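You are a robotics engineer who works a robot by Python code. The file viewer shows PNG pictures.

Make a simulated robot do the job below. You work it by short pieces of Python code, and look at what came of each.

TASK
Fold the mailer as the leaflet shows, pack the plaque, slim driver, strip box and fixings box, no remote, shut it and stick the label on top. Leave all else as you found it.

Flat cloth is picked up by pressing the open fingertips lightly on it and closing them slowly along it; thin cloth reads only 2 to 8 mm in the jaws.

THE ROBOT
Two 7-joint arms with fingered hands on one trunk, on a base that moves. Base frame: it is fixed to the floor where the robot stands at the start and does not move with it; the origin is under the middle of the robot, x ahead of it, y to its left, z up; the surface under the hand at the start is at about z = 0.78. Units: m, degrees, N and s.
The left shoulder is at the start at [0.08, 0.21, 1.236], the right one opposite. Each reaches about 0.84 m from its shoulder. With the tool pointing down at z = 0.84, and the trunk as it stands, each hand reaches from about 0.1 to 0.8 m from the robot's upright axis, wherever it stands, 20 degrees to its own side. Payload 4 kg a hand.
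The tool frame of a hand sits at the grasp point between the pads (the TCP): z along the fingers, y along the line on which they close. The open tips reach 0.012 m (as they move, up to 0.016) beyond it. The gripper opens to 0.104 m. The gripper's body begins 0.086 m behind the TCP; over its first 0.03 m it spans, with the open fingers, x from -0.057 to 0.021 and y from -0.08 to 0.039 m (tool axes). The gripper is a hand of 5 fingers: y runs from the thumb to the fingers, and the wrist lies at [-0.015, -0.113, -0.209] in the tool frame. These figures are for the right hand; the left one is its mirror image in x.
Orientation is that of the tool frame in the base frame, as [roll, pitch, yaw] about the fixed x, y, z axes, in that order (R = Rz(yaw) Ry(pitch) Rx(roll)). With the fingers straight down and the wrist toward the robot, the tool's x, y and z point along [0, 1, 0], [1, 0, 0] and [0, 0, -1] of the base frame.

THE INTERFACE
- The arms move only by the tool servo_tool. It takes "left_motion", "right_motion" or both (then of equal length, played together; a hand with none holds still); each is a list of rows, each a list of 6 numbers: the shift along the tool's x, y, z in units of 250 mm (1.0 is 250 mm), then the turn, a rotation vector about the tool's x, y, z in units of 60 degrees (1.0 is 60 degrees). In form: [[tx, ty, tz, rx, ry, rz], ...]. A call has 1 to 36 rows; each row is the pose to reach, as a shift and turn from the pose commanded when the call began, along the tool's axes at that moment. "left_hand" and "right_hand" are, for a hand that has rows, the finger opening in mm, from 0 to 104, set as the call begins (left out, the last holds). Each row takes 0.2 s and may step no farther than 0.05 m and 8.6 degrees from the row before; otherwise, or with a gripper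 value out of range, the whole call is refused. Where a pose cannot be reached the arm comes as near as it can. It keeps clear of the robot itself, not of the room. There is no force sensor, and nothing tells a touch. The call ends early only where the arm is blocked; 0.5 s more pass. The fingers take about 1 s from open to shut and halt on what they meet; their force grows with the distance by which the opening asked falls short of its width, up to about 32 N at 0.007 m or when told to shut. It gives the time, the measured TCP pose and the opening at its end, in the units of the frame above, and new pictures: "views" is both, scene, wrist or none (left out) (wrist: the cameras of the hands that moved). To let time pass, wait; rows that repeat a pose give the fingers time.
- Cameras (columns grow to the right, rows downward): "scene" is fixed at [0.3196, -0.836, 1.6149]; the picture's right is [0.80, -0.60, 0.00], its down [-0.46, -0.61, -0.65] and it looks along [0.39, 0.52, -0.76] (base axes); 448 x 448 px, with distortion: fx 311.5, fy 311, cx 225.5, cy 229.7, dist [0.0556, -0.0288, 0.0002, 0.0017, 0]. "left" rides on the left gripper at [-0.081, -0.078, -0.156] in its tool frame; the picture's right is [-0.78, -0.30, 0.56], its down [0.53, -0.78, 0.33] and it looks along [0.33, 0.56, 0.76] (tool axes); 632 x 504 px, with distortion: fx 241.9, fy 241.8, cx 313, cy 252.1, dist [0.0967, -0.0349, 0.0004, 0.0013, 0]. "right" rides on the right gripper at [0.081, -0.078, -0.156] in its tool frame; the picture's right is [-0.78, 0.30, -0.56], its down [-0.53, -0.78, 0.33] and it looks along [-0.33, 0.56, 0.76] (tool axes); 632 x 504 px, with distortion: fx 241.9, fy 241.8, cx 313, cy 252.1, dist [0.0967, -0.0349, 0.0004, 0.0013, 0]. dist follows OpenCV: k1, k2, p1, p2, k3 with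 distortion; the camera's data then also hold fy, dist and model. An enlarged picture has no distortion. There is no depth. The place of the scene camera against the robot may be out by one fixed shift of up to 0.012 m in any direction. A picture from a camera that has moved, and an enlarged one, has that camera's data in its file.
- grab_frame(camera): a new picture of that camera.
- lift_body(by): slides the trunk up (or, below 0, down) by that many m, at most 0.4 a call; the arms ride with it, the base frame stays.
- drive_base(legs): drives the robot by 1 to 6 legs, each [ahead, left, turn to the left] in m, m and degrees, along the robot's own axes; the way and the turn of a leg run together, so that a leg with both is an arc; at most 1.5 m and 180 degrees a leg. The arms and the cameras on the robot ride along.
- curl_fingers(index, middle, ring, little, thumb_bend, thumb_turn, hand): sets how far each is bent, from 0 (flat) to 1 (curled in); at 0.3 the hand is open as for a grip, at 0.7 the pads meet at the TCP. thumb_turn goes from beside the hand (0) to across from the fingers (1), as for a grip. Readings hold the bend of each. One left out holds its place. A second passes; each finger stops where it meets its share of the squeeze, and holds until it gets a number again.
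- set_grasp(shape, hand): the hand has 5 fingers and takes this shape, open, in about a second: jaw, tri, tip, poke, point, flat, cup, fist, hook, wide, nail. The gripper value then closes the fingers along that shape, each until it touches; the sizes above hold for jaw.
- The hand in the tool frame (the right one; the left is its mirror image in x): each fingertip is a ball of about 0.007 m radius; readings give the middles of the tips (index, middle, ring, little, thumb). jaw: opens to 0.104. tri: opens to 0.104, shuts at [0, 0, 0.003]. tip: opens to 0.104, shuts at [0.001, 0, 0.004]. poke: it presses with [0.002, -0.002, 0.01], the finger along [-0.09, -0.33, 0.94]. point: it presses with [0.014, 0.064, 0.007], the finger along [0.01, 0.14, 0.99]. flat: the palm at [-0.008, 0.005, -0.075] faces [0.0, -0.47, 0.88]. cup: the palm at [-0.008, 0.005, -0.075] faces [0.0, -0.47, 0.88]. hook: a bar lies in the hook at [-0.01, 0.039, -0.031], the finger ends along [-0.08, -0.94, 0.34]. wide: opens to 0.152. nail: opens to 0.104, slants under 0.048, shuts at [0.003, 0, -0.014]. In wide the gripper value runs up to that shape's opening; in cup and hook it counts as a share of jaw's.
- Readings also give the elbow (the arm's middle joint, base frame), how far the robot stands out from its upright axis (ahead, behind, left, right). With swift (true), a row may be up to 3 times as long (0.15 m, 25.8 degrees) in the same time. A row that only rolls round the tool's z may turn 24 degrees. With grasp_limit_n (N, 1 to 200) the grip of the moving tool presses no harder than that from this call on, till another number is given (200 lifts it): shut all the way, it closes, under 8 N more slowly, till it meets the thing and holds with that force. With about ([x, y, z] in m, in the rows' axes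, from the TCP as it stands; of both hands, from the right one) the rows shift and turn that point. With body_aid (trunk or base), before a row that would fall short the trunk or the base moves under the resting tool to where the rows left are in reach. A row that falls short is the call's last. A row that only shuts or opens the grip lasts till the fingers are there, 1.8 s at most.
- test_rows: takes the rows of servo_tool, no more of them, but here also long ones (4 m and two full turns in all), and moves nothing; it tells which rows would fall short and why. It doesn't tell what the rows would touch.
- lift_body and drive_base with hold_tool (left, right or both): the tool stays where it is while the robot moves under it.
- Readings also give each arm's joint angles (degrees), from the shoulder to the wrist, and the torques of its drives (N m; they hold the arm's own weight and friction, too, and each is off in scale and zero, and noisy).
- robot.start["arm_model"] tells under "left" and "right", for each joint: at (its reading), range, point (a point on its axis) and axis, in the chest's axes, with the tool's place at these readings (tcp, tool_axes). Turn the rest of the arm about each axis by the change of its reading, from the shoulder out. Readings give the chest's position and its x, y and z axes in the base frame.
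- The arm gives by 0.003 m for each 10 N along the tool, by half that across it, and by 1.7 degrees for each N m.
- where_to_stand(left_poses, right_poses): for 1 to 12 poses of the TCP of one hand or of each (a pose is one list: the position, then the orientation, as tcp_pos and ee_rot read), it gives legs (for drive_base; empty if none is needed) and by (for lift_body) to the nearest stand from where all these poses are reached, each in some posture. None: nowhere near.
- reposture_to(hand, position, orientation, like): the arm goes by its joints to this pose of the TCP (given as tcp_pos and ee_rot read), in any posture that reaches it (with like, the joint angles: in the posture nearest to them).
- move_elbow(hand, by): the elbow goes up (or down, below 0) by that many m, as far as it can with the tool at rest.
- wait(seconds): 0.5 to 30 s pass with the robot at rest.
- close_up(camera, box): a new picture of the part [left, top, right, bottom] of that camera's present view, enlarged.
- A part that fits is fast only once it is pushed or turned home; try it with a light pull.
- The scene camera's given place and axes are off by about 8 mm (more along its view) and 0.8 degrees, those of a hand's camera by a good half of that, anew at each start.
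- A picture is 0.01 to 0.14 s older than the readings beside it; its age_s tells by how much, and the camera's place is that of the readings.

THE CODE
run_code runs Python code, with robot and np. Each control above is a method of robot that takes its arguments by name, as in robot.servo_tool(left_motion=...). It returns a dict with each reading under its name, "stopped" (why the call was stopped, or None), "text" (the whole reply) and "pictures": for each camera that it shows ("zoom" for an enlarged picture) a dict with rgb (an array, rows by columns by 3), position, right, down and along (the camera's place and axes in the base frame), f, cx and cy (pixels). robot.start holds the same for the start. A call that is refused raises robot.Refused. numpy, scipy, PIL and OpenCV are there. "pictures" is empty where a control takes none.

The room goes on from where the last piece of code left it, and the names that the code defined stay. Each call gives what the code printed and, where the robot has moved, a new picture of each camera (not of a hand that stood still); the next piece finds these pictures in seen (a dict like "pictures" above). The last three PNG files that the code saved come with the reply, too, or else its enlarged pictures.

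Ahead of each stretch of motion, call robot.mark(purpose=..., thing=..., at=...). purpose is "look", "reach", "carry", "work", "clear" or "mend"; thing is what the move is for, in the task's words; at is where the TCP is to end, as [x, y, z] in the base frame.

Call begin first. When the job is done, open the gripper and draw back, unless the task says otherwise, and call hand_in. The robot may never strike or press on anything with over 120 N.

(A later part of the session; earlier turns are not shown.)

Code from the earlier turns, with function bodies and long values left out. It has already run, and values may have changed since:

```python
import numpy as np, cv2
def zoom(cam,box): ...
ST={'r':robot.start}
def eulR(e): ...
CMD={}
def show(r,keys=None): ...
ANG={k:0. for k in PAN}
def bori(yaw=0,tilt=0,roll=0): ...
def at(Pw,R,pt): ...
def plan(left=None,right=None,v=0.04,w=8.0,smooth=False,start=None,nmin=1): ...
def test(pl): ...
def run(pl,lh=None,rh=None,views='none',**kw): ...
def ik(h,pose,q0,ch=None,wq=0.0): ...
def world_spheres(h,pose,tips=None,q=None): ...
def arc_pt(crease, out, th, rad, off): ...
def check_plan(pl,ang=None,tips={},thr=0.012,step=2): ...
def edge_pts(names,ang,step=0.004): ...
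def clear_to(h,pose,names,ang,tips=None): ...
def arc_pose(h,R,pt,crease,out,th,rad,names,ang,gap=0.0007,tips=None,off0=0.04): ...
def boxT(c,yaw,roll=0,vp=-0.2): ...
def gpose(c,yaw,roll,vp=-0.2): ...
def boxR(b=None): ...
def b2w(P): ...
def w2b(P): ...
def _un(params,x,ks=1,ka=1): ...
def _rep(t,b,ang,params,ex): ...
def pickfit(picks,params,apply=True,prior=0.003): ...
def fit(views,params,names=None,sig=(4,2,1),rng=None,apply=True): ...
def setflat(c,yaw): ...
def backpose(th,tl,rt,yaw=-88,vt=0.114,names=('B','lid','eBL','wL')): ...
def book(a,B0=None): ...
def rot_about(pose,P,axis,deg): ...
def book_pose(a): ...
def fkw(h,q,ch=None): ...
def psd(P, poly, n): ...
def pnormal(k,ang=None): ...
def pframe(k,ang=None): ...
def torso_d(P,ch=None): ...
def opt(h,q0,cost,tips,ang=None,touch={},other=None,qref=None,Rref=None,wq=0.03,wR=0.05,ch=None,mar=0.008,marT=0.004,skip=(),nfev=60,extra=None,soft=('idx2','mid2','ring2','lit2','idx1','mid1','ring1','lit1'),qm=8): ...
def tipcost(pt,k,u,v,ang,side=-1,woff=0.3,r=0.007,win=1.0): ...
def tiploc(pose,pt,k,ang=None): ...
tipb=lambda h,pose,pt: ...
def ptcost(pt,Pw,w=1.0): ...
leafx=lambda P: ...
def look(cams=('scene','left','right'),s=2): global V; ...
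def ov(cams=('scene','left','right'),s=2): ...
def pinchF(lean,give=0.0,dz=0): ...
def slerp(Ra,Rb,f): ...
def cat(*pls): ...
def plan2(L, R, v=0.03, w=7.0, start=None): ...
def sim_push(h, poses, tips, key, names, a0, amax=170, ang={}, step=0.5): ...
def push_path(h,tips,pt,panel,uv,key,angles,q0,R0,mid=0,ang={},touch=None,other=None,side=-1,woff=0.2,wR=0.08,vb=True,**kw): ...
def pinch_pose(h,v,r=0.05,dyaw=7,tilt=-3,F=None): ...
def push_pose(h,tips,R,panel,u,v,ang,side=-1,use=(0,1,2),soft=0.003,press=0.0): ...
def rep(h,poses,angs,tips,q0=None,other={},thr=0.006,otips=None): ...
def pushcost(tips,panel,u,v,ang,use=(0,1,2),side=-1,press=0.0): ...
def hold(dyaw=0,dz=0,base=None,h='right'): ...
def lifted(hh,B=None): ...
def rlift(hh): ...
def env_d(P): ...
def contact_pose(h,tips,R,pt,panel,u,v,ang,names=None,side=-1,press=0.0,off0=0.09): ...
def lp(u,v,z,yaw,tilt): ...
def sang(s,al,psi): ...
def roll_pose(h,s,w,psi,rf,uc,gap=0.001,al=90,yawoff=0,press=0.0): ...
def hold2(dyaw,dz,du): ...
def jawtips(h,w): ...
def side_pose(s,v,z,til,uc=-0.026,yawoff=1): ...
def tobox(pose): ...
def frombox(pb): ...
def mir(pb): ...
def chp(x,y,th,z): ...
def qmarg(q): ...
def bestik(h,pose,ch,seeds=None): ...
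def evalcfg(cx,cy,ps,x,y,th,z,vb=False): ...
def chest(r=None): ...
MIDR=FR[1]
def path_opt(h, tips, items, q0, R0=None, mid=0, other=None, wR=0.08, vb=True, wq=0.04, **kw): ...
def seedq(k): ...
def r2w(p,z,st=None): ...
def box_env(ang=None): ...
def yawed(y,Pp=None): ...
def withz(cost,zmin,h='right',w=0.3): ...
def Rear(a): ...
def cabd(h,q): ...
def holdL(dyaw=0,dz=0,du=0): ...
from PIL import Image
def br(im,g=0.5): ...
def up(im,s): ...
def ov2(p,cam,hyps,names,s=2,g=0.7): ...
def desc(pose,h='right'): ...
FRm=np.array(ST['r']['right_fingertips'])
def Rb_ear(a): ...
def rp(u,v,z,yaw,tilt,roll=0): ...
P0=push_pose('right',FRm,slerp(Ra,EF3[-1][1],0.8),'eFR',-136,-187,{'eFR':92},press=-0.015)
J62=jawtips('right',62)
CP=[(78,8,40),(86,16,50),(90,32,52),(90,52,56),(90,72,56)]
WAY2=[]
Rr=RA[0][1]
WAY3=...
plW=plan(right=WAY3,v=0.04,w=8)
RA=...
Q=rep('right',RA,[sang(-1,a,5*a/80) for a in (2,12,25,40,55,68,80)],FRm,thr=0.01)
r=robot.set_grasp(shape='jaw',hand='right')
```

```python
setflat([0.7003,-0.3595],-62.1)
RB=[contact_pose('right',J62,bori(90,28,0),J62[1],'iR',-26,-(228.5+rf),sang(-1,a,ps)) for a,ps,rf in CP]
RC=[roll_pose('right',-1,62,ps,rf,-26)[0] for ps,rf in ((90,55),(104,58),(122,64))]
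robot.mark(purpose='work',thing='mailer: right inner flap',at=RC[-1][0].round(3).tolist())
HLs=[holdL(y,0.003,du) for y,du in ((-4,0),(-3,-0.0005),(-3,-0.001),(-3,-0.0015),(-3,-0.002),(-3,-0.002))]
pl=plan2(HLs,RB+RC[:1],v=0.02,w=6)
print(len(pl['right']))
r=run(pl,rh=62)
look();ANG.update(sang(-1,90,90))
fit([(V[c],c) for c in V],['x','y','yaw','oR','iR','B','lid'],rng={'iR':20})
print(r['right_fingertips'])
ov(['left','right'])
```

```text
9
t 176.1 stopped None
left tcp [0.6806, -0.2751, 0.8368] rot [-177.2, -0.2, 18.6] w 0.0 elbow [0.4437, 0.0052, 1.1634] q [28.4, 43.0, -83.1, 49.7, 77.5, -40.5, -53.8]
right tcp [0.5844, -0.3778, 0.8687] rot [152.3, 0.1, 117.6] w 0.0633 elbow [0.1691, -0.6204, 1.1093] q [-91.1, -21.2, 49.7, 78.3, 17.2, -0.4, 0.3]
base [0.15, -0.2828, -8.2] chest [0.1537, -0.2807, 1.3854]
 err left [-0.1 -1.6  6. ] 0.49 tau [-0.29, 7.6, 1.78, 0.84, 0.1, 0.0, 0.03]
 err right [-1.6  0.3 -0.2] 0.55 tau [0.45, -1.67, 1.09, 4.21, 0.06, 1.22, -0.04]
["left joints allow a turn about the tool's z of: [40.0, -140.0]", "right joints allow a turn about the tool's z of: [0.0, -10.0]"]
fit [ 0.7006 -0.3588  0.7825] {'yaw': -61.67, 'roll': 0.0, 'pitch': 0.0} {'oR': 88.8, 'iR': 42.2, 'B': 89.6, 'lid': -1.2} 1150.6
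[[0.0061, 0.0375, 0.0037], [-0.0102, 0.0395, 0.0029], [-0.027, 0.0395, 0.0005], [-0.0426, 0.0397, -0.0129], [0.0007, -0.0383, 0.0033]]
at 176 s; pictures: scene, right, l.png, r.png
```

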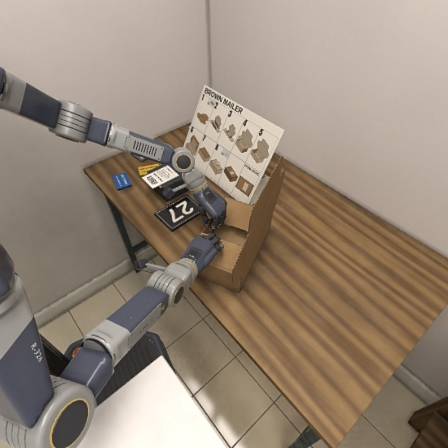

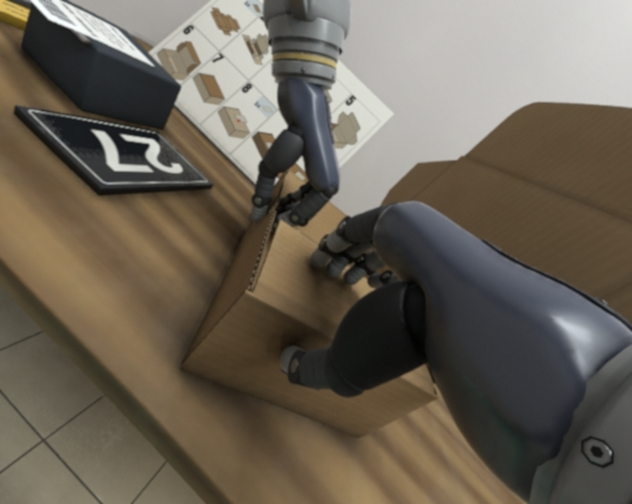

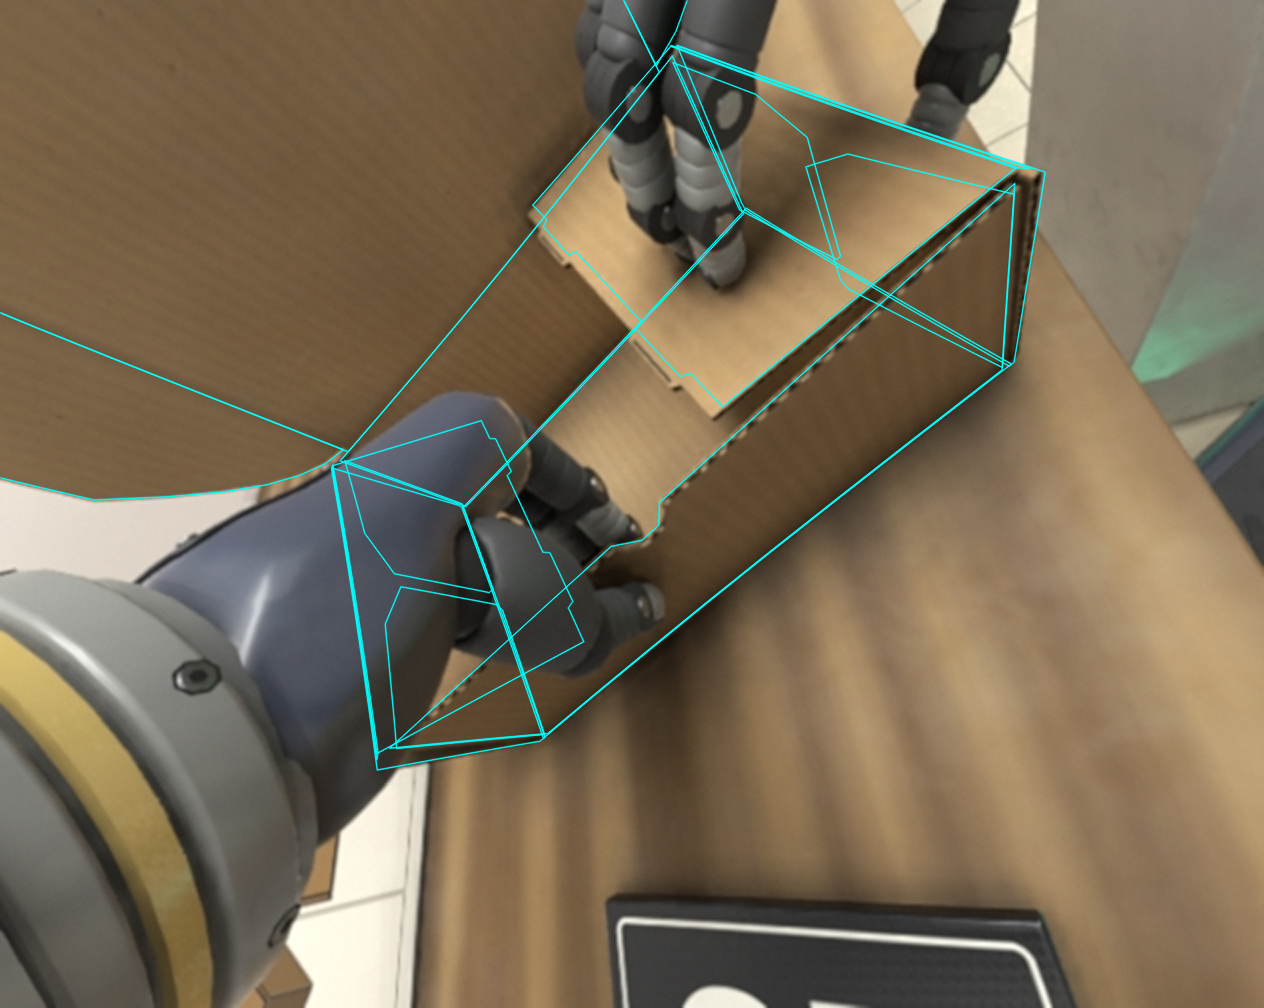

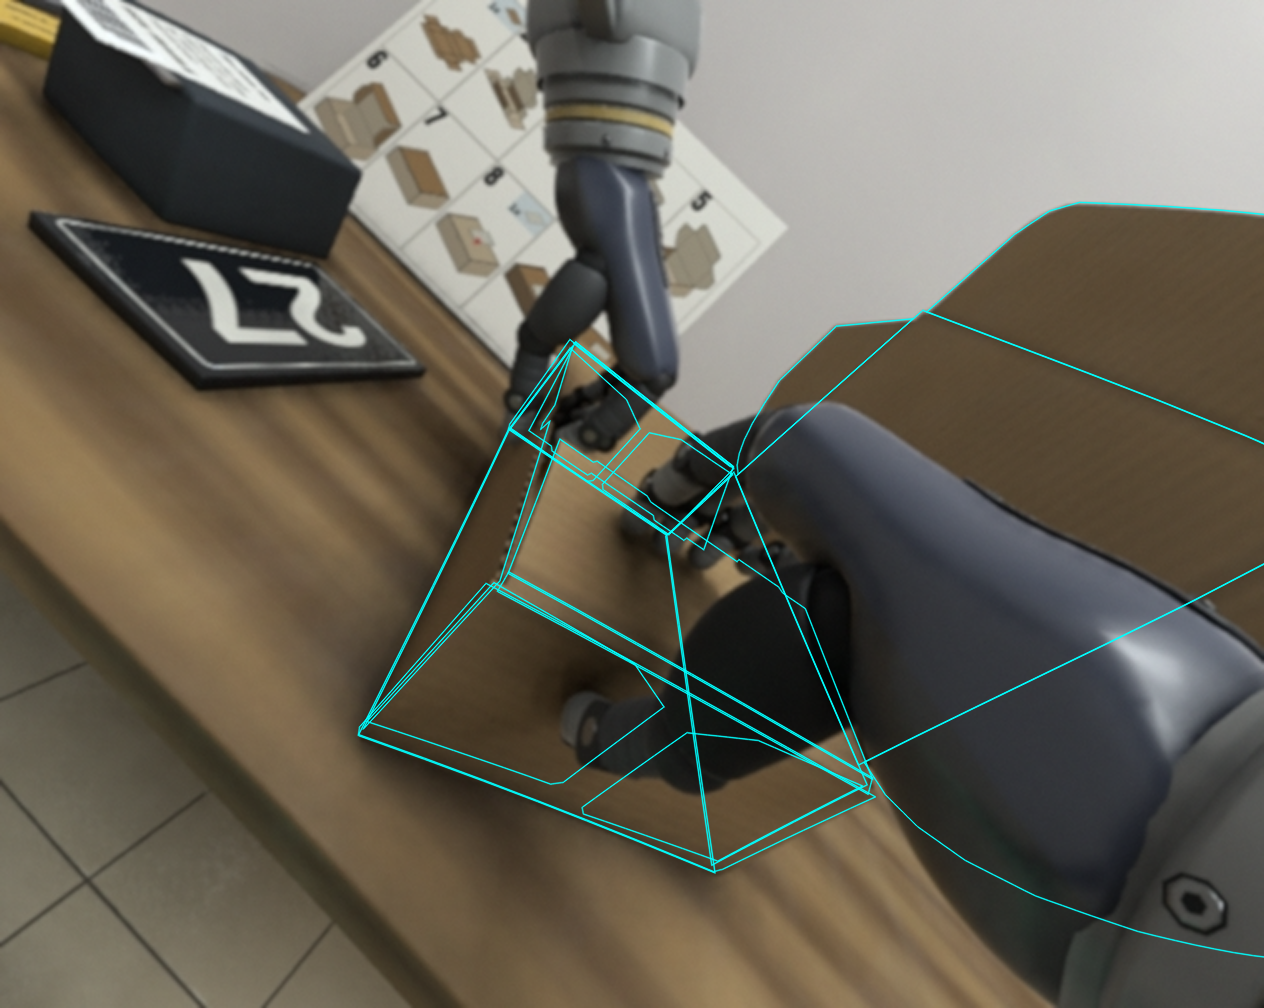

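```python
za=zoom('left',[480,62,550,118]); zb=zoom('right',[215,265,285,321])
Image.fromarray(up(br(za['rgb'],.7),2)).save('a.png');Image.fromarray(up(br(zb['rgb'],.7),2)).save('b.png')
```

```text
at 176 s; pictures: a.png, b.png
```

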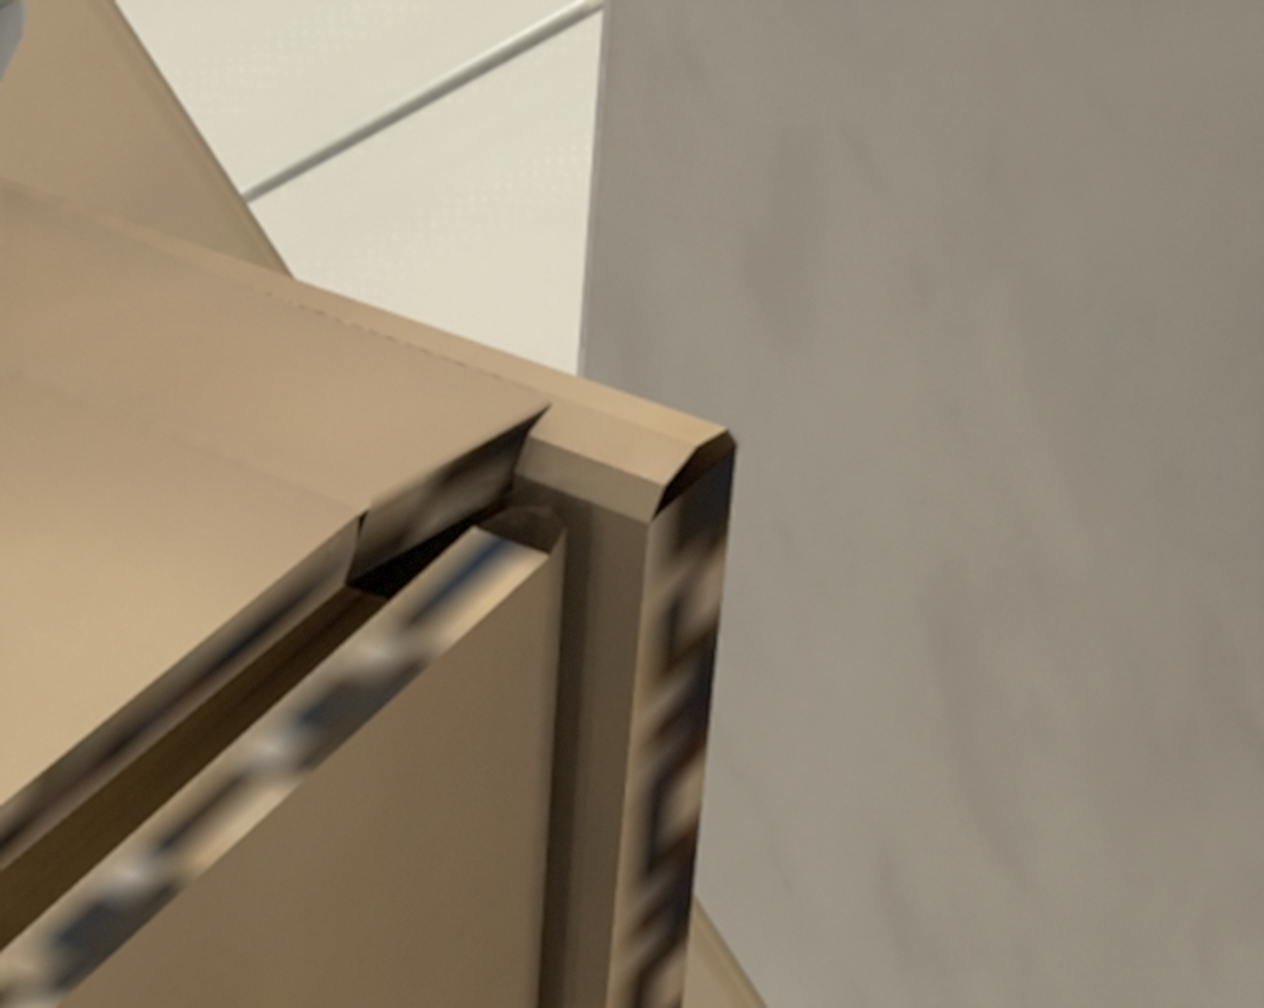

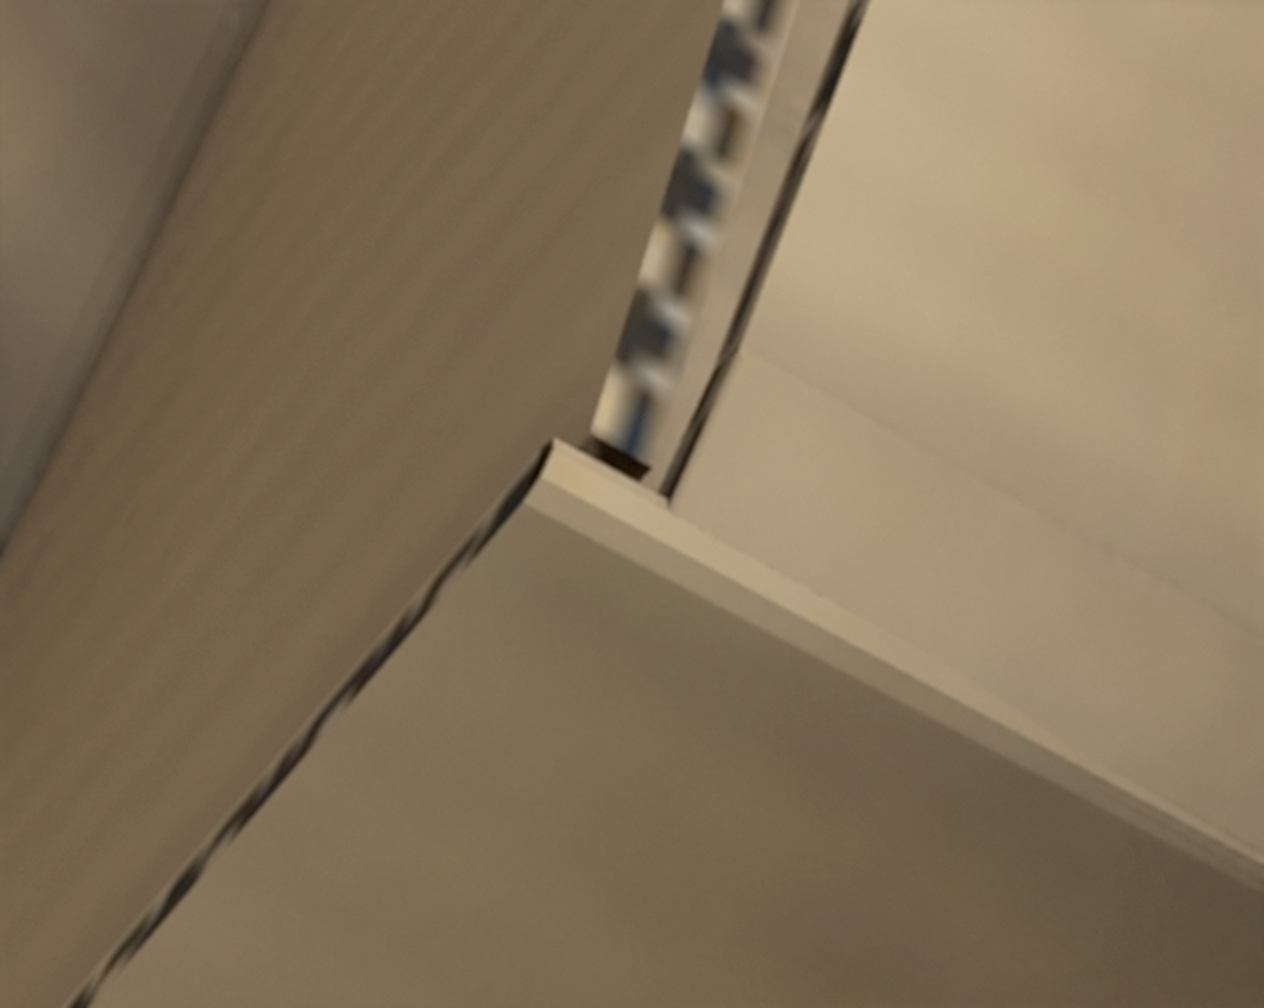

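```python
setflat([0.7008,-0.3592],-61.9)
SP=[side_pose(-1,0.1165,0.043,4),side_pose(-1,0.126,0.036,1),side_pose(-1,0.1305,0.031,0)]
p1=plan(right=RC[1:],v=0.012,w=5)
p2=plan(right=SP[:1],v=0.008,w=4,start={'right':RC[-1]})
p3=plan(right=SP[1:2],v=0.008,w=4,start={'right':SP[0]},nmin=3)
p4=plan(right=SP[2:],v=0.008,w=4,start={'right':SP[1]},nmin=4)
print([len(p['right']) for p in (p1,p2,p3,p4)])
t=test(cat(p1,p2,p3,p4))
Q=rep('right',RC[1:]+SP,[{'oR':90,'sR':95,'iR':i} for i in (9,27,55,72,85)],J62,thr=-1,other={'left':CMD['left']})
r=run(p1)
look();ANG.update({'oR':89,'sR':95,'iR':27})
ov(['left'])
za=zoom('left',[480,62,550,118]);Image.fromarray(br(za['rgb'],.7)).save('a.png')
```

```text
[4, 4, 3, 4]
every row is in reach
right fingertips at the last pose, as now bent (base frame): [[0.603, -0.375, 0.815], [0.611, -0.389, 0.816], [0.619, -0.404, 0.819], [0.627, -0.418, 0.831], [0.537, -0.415, 0.815]]
[90, 95, 9] r q[-100, -20, 59, 78, 18, -12, 0] el[0.19, -0.61, 1.11]; l q[27, 43, -82, 47, 79, -40, -55] el[0.44, -0.0, 1.16]; LR idx0-mid1 59
[90, 95, 27] r q[-104, -19, 63, 74, 21, -11, -3] el[0.19, -0.61, 1.1]; l q[27, 43, -82, 47, 79, -40, -55] el[0.44, -0.0, 1.16]; LR idx0-mid0 59
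[90, 95, 55] r q[-107, -3, 87, 75, 21, -37, -26] el[0.18, -0.49, 1.09] FAIL 0.006; l q[27, 43, -82, 47, 79, -40, -55] el[0.44, -0.0, 1.16]; LR idx0-mid0 66
[90, 95, 72] r q[-107, -5, 85, 75, 19, -39, -23] el[0.18, -0.49, 1.09] FAIL 0.011; l q[27, 43, -82, 47, 79, -40, -55] el[0.44, -0.0, 1.16]; LR idx0-mid0 74
[90, 95, 85] r q[-107, -5, 85, 74, 19, -39, -23] el[0.18, -0.49, 1.09] FAIL 0.010; l q[27, 43, -82, 47, 79, -40, -55] el[0.44, -0.0, 1.16]; LR idx0-mid0 78
t 177.4 stopped None
left tcp [0.6804, -0.2749, 0.8366] rot [-177.0, -0.2, 18.7] w 0.0 elbow [0.4437, 0.0052, 1.1634] q [28.4, 43.0, -83.2, 49.8, 77.4, -40.6, -53.7]
right tcp [0.5865, -0.3768, 0.8392] rot [161.6, 0.0, 117.9] w 0.0629 elbow [0.188, -0.6051, 1.1024] q [-101.7, -18.3, 61.1, 75.0, 22.0, -11.5, -5.3]
base [0.15, -0.2828, -8.2] chest [0.1538, -0.2805, 1.3852]
 err right [-1.9  0.1  1. ] 0.16 tau [0.46, -1.37, 0.94, 4.44, 0.02, 0.96, -0.01]
["right joints allow a turn about the tool's z of: [0.0, 0.0]"]
at 177 s; pictures: scene, right, l.png, a.png
```

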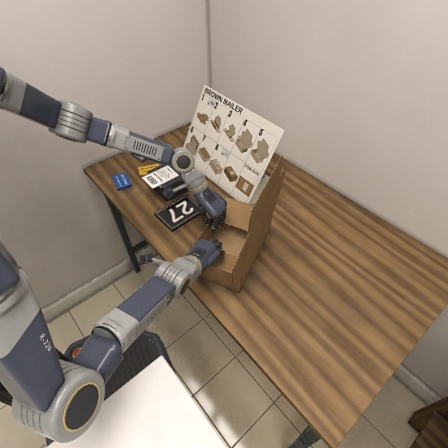

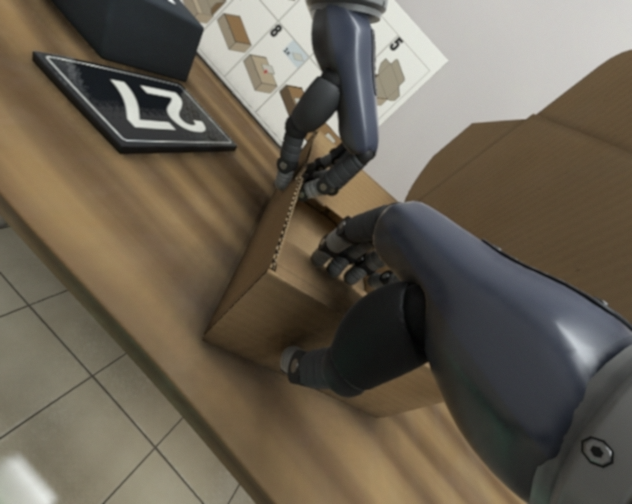

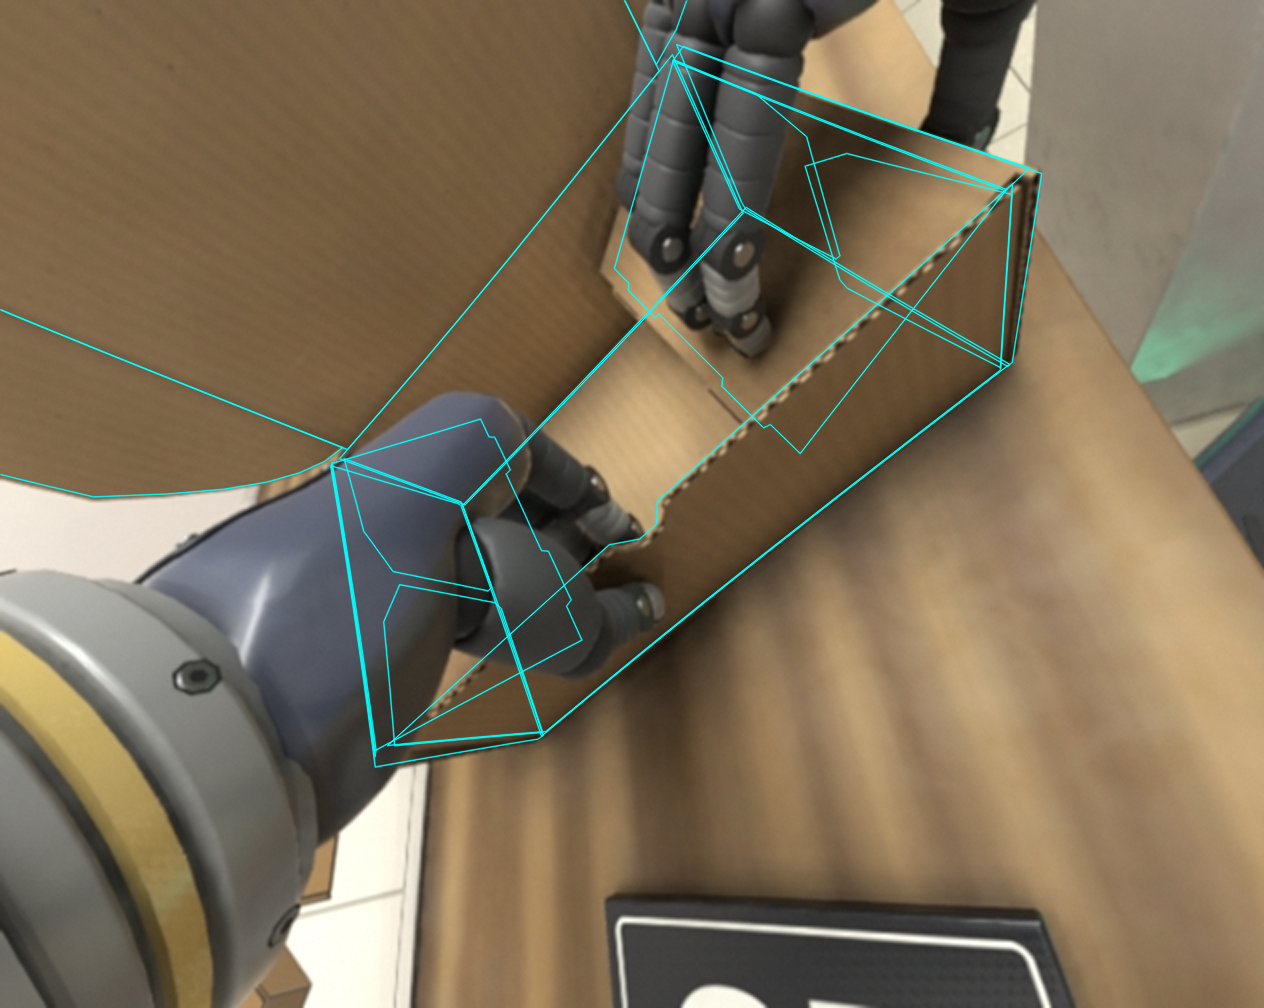

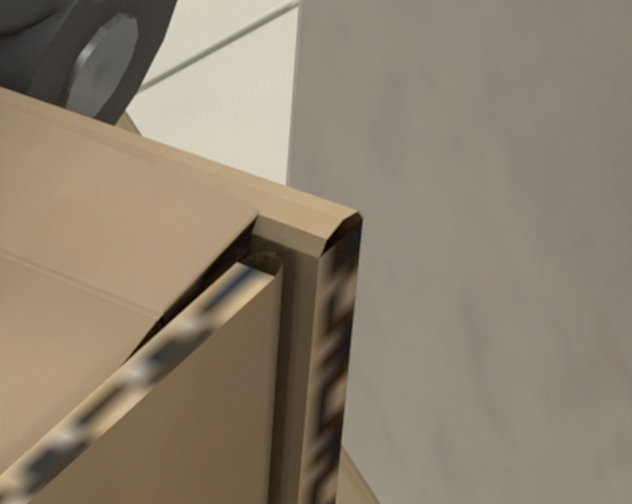

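```python
robot.mark(purpose='work',thing='mailer: right inner flap, tabs into the slots',at=SP[-1][0].round(3).tolist())
r=run(plan(right=SP[:1],v=0.008,w=4),rh=40)
if not r['stopped']: r=run(plan(right=SP[1:2],v=0.008,w=4,nmin=3),rh=20)
look();ANG.update({'oR':89.5,'sR':90,'iR':75})
ov(['left'])
za=zoom('left',[480,62,550,118]);zb=zoom('left',[345,85,465,181])
Image.fromarray(np.hstack([br(za['rgb'],.7),br(zb['rgb'],.7)])).save('a.png')
print(r['right_fingertips'])
```

```text
t 178.7 stopped None
left tcp [0.6807, -0.2732, 0.8366] rot [-177.2, 0.0, 18.8] w 0.0 elbow [0.4417, 0.0024, 1.1639] q [28.5, 43.0, -83.2, 49.9, 77.4, -40.6, -53.4]
right tcp [0.5846, -0.3909, 0.8287] rot [175.8, 0.2, 117.2] w 0.0441 elbow [0.1799, -0.4767, 1.0823] q [-96.9, 4.3, 86.7, 75.4, 20.4, -39.7, -38.3]
base [0.15, -0.2828, -8.3] chest [0.1535, -0.2803, 1.3853]
 err right [-0.9  0.4 -0.8] 0.3 tau [-0.05, 0.14, -0.58, 4.52, 0.05, 0.6, -0.04]
["right joints allow a turn about the tool's z of: [0.0, -150.0]"]
t 180.0 stopped None
left tcp [0.6806, -0.2733, 0.8365] rot [-177.1, 0.0, 18.9] w 0.0 elbow [0.4412, 0.0063, 1.1634] q [28.5, 42.9, -83.2, 49.9, 77.4, -40.6, -53.5]
right tcp [0.5766, -0.3966, 0.8226] rot [178.5, 0.2, 117.3] w 0.0334 elbow [0.1795, -0.4841, 1.0843] q [-93.1, 3.4, 81.6, 75.1, 17.9, -41.3, -35.0]
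base [0.15, -0.2828, -8.2] chest [0.152, -0.2802, 1.3855]
 err right [-0.7 -1.   0.1] 0.57 tau [0.45, 0.89, -0.6, 4.51, 0.19, 0.17, -0.08]
["right joints allow a turn about the tool's z of: [0.0, -130.0]"]
[[0.0056, 0.0241, 0.0032], [-0.0107, 0.0237, 0.0044], [-0.0267, 0.0279, 0.0], [-0.0433, 0.0217, -0.0134], [0.0009, -0.0167, 0.0011]]
at 180 s; pictures: scene, right, l.png, a.png
```

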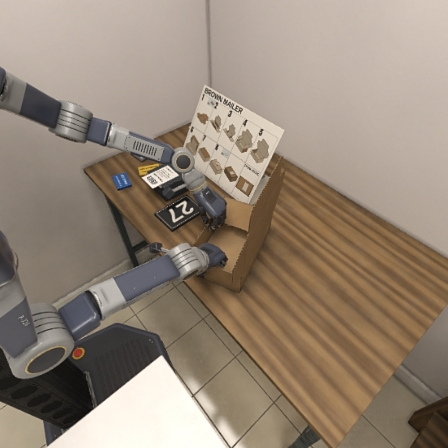

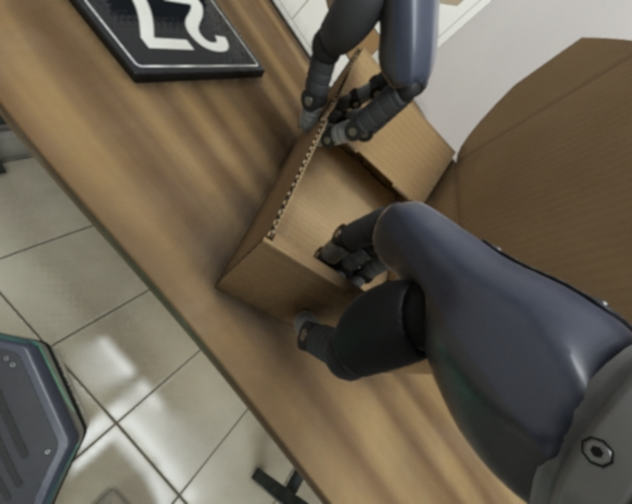

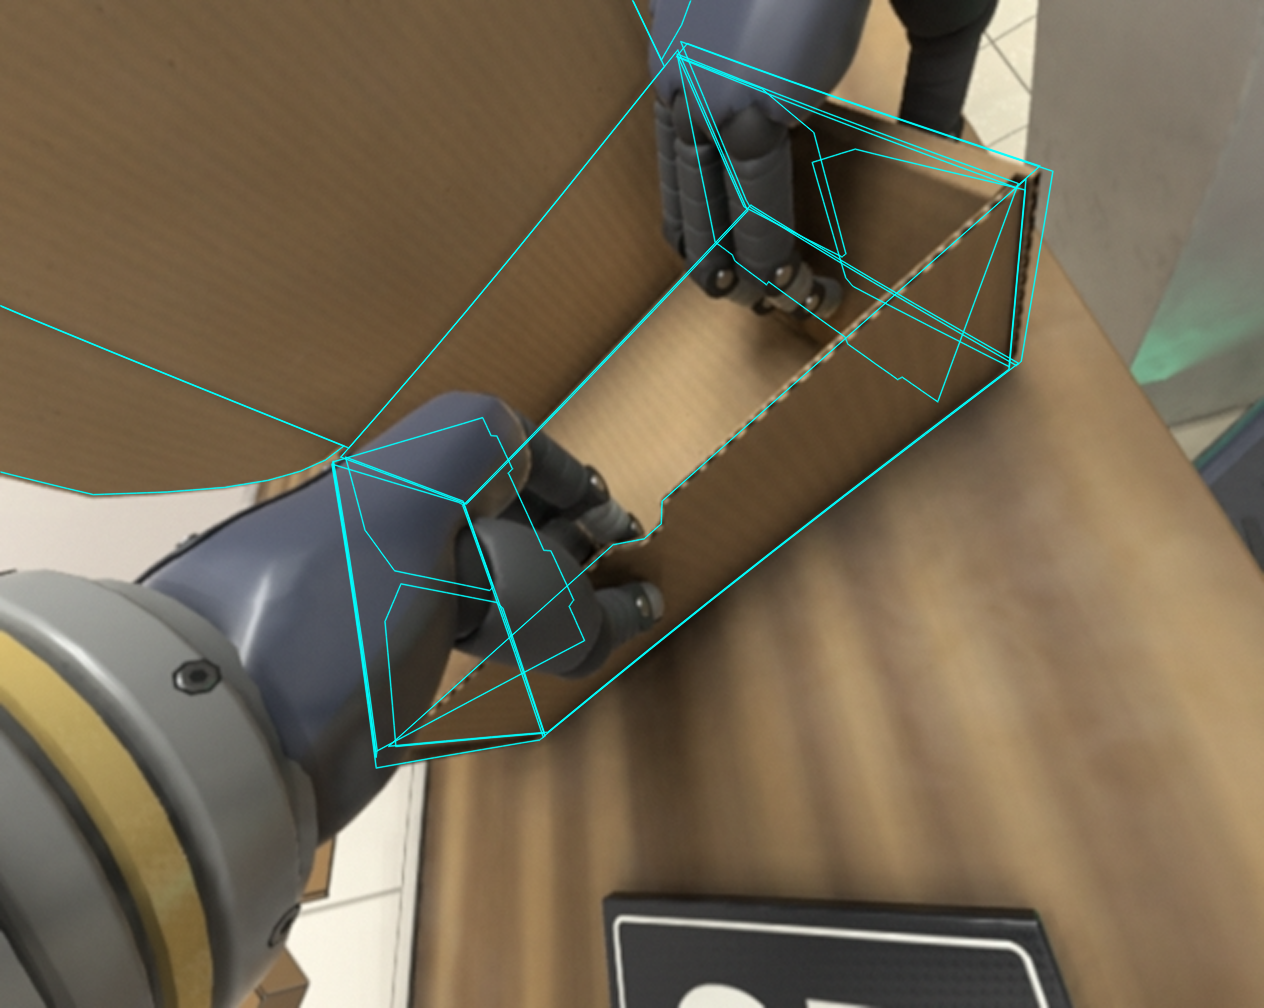

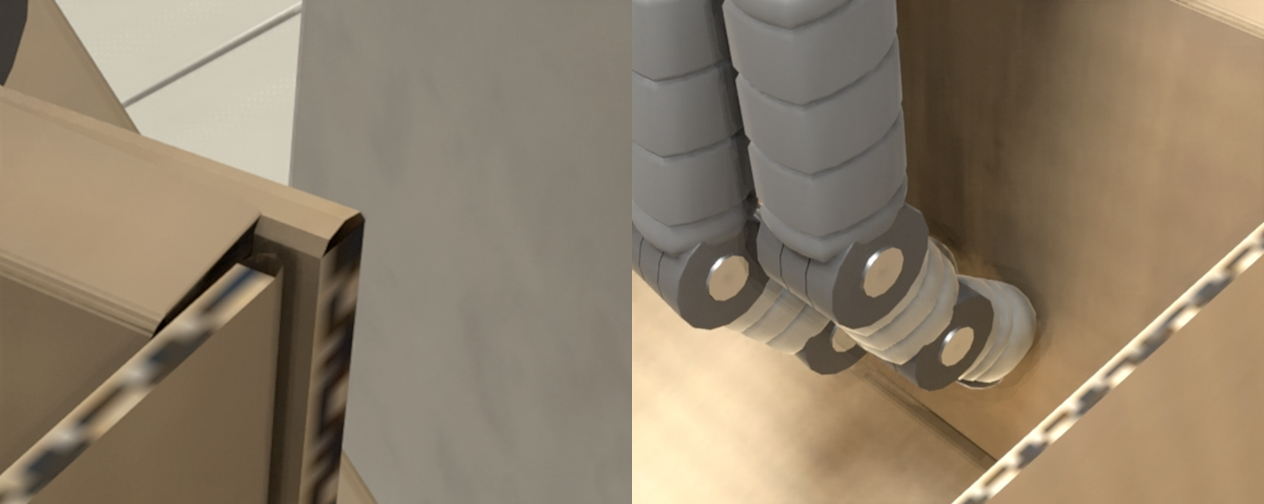

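```python
pm=(np.array(r['right_tcp_pos']),eulR(r['right_ee_rot']))
print([tipb('right',pm,np.array(t)).tolist() for t in r['right_fingertips']])
r=run(plan(right=SP[2:],v=0.008,w=4,nmin=5),rh=0,grasp_limit_n=32)
look();ANG.update({'oR':90,'sR':90,'iR':90})
pm=(np.array(r['right_tcp_pos']),eulR(r['right_ee_rot']))
print([tipb('right',pm,np.array(t)).tolist() for t in r['right_fingertips']])
za=zoom('left',[480,62,550,118]);zb=zoom('left',[365,85,485,181])
Image.fromarray(np.hstack([br(za['rgb'],.7),br(zb['rgb'],.7)])).save('a.png')
zc=zoom('right',[200,190,340,302]);Image.fromarray(br(zc['rgb'],.7)).save('b.png')
```

```text
[[-0.031, -0.103, 0.038], [-0.014, -0.104, 0.036], [0.002, -0.1, 0.041], [0.018, -0.106, 0.054], [-0.027, -0.144, 0.039]]
t 181.7 stopped None
left tcp [0.6805, -0.2733, 0.8365] rot [-177.1, -0.1, 18.9] w 0.0 elbow [0.4429, 0.0051, 1.1657] q [28.4, 42.9, -83.1, 49.7, 77.4, -40.5, -53.6]
right tcp [0.5765, -0.3953, 0.8225] rot [178.9, 0.0, 117.1] w 0.0246 elbow [0.1815, -0.4883, 1.0881] q [-88.1, 2.8, 75.7, 75.0, 17.8, -41.6, -33.6]
base [0.15, -0.2828, -8.2] chest [0.1513, -0.2807, 1.3864]
 err right [3.1 2.4 5. ] 1.1 tau [-0.19, -1.07, -0.36, 1.5, -0.22, -1.1, -0.02]
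["right joints allow a turn about the tool's z of: [0.0, -120.0]"]
[[-0.033, -0.106, 0.036], [-0.016, -0.106, 0.036], [0.001, -0.105, 0.041], [0.017, -0.109, 0.053], [-0.028, -0.139, 0.039]]
at 182 s; pictures: scene, right, a.png, b.png
```

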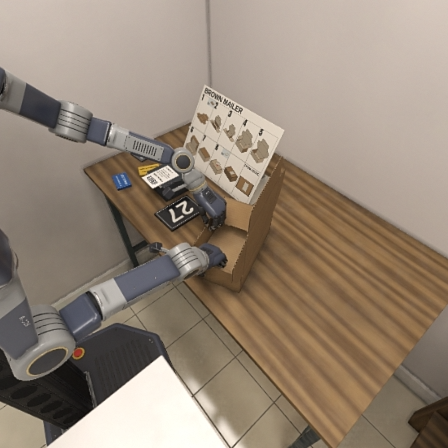

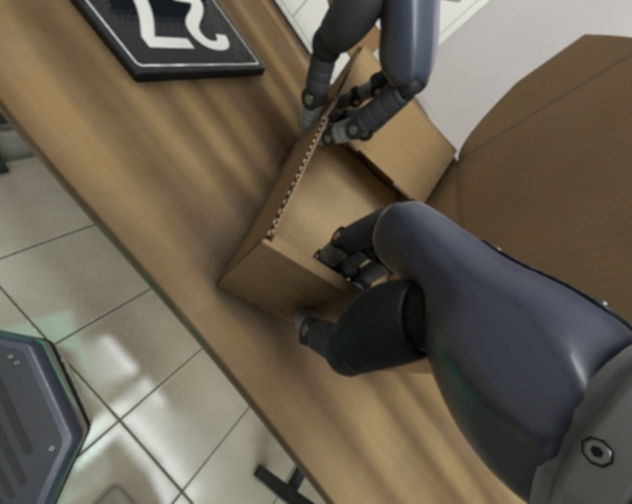

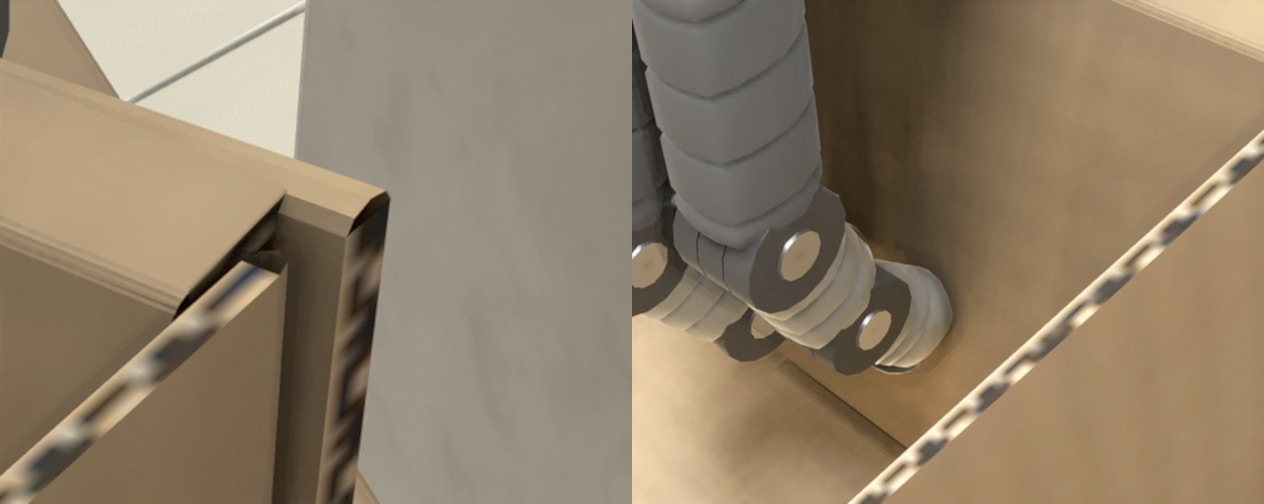

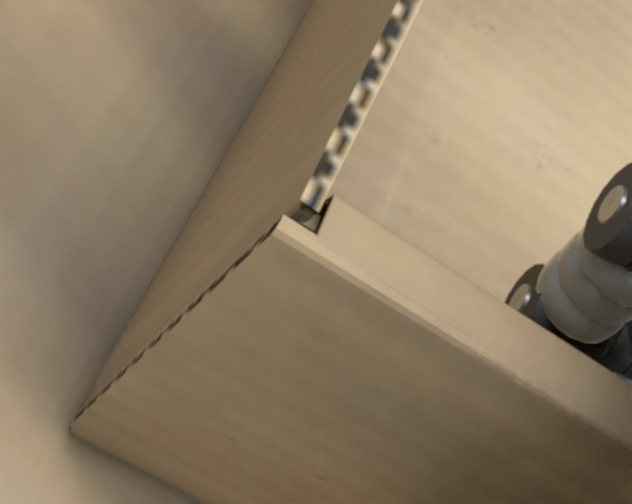

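```python
def tipsb(h='right'):
    r=ST['r'];pm=(np.array(r[h+'_tcp_pos']),eulR(r[h+'_ee_rot']))
    return np.array([w2b(pm[0]+pm[1]@np.array(t)) for t in r[h+'_fingertips']])*1000
p=side_pose(-1,0.1295,0.0405,3)
r=run(plan(right=[p],v=0.003,w=2,nmin=4))
print(tipsb().round(1),r['right_fingertips'])
za=zoom('left',[480,62,550,118]);zb=zoom('left',[365,85,485,181])
Image.fromarray(np.hstack([br(za['rgb'],.7),br(zb['rgb'],.7)])).save('a.png')
```

```text
t 183.0 stopped None
left tcp [0.6812, -0.2752, 0.838] rot [-177.1, -0.1, 18.9] w 0.0 elbow [0.4433, 0.0051, 1.1666] q [28.6, 43.0, -83.2, 50.0, 77.3, -40.6, -53.4]
right tcp [0.5717, -0.3983, 0.8247] rot [177.1, 0.0, 117.5] w 0.0162 elbow [0.178, -0.5216, 1.0861] q [-91.5, -3.5, 72.1, 76.5, 21.1, -38.0, -27.5]
base [0.1499, -0.2828, -8.3] chest [0.1516, -0.2795, 1.3848]
 err right [-2.4 -0.9 -2.3] 0.41 tau [-0.56, 1.34, -0.65, 7.12, 0.65, 1.76, 0.16]
["right joints allow a turn about the tool's z of: [0.0, 0.0]"]
[[ -34.9 -118.    39.4]
 [ -15.  -117.2   38.7]
 [   0.9 -115.6   43.7]
 [  17.3 -118.6   55.2]
 [ -27.4 -142.5   41.1]] [[0.0087, 0.014, 0.0035], [-0.0112, 0.015, 0.0043], [-0.027, 0.017, -0.0006], [-0.0435, 0.0148, -0.0123], [0.001, -0.0103, 0.0006]]
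at 183 s; pictures: scene, right, a.png
```

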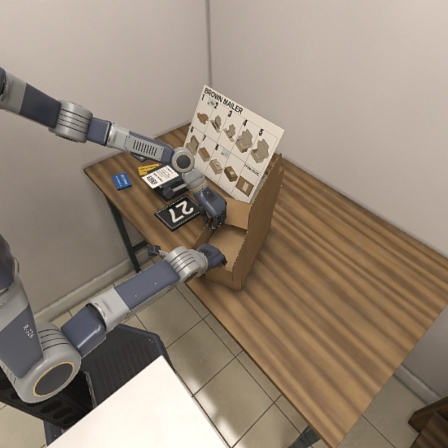

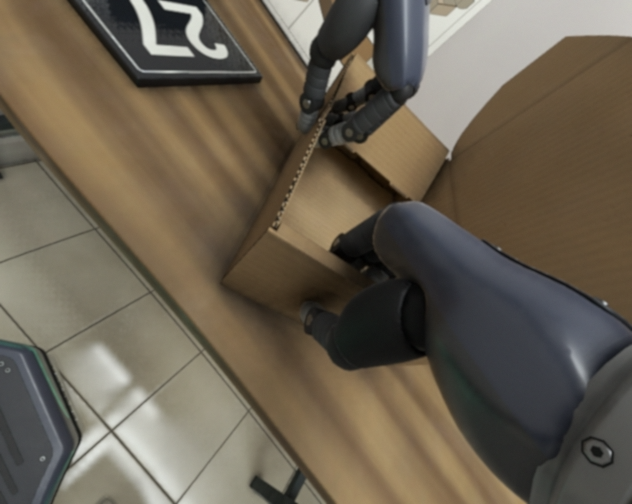

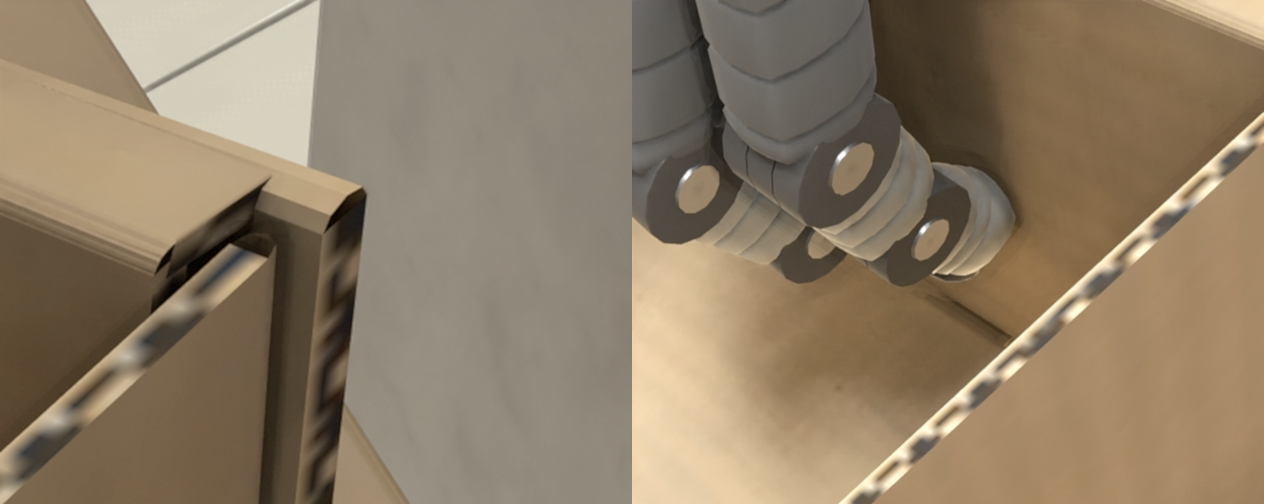

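```python
p=side_pose(-1,0.1305,0.0435,8)
r=run(plan(right=[p],v=0.003,w=2,nmin=4))
print(tipsb().round(1),r['right_fingertips'])
za=zoom('left',[480,62,550,118]);zb=zoom('left',[365,85,485,181])
Image.fromarray(np.hstack([br(za['rgb'],.7),br(zb['rgb'],.7)])).save('a.png')
```

```text
t 184.5 stopped None
left tcp [0.6823, -0.2723, 0.8377] rot [-177.2, -0.3, 19.1] w 0.0 elbow [0.4433, 0.0051, 1.1666] q [28.7, 43.0, -83.2, 50.1, 77.2, -40.5, -53.3]
right tcp [0.5709, -0.3971, 0.8276] rot [172.5, 0.0, 117.6] w 0.0109 elbow [0.1696, -0.5581, 1.0937] q [-88.4, -10.4, 61.7, 77.6, 25.9, -29.7, -22.5]
base [0.15, -0.2827, -8.2] chest [0.1523, -0.2806, 1.3841]
 err right [-2.   0.9 -2.4] 0.71 tau [0.77, 0.39, 2.44, 6.95, 0.36, 1.97, 0.18]
["right joints allow a turn about the tool's z of: [10.0, -20.0]"]
[[ -30.7 -120.8   43.9]
 [ -15.5 -120.7   43.4]
 [   0.7 -118.6   48.2]
 [  16.1 -120.5   58.9]
 [ -26.6 -138.4   43.3]] [[0.003, 0.0114, 0.0027], [-0.0121, 0.0115, 0.0032], [-0.0283, 0.0144, -0.0012], [-0.0437, 0.014, -0.0121], [-0.0012, -0.0061, 0.001]]
at 185 s; pictures: scene, right, a.png
```

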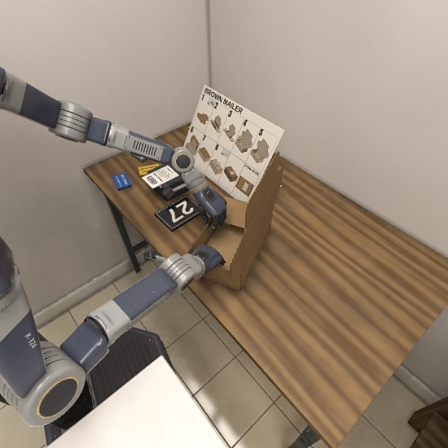

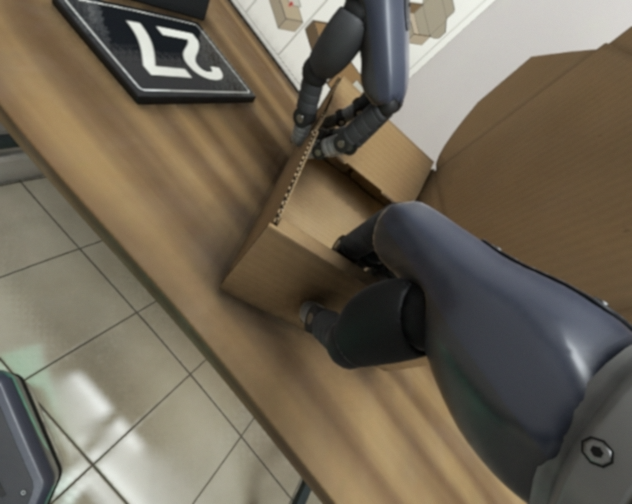

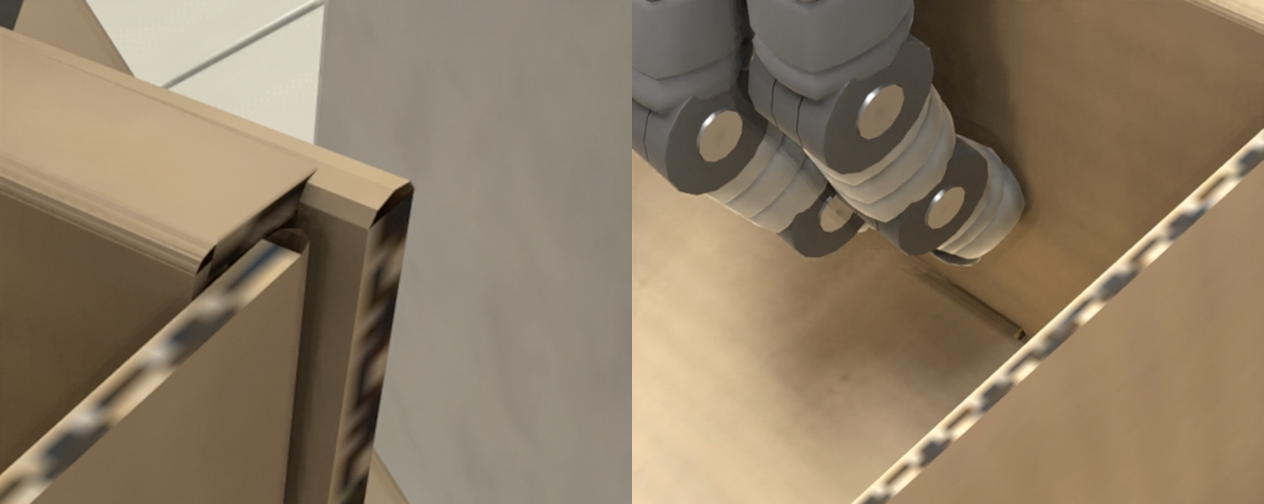

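```python
zb=zoom('left',[410,125,450,157]);Image.fromarray(up(br(zb['rgb'],.6),2)).save('a.png')
look();fit([(V[c],c) for c in V],['x','y','yaw','z','roll','B','lid'],names=['base','F','B','oR','lid','wL','wR','tuck','oL'],apply=False)
```

```text
fit [ 0.7001 -0.3565  0.7873] {'yaw': -60.95, 'roll': 0.17, 'pitch': 0.0} {'B': 83.8, 'lid': 10.4} 910.0
at 185 s; pictures: a.png
```

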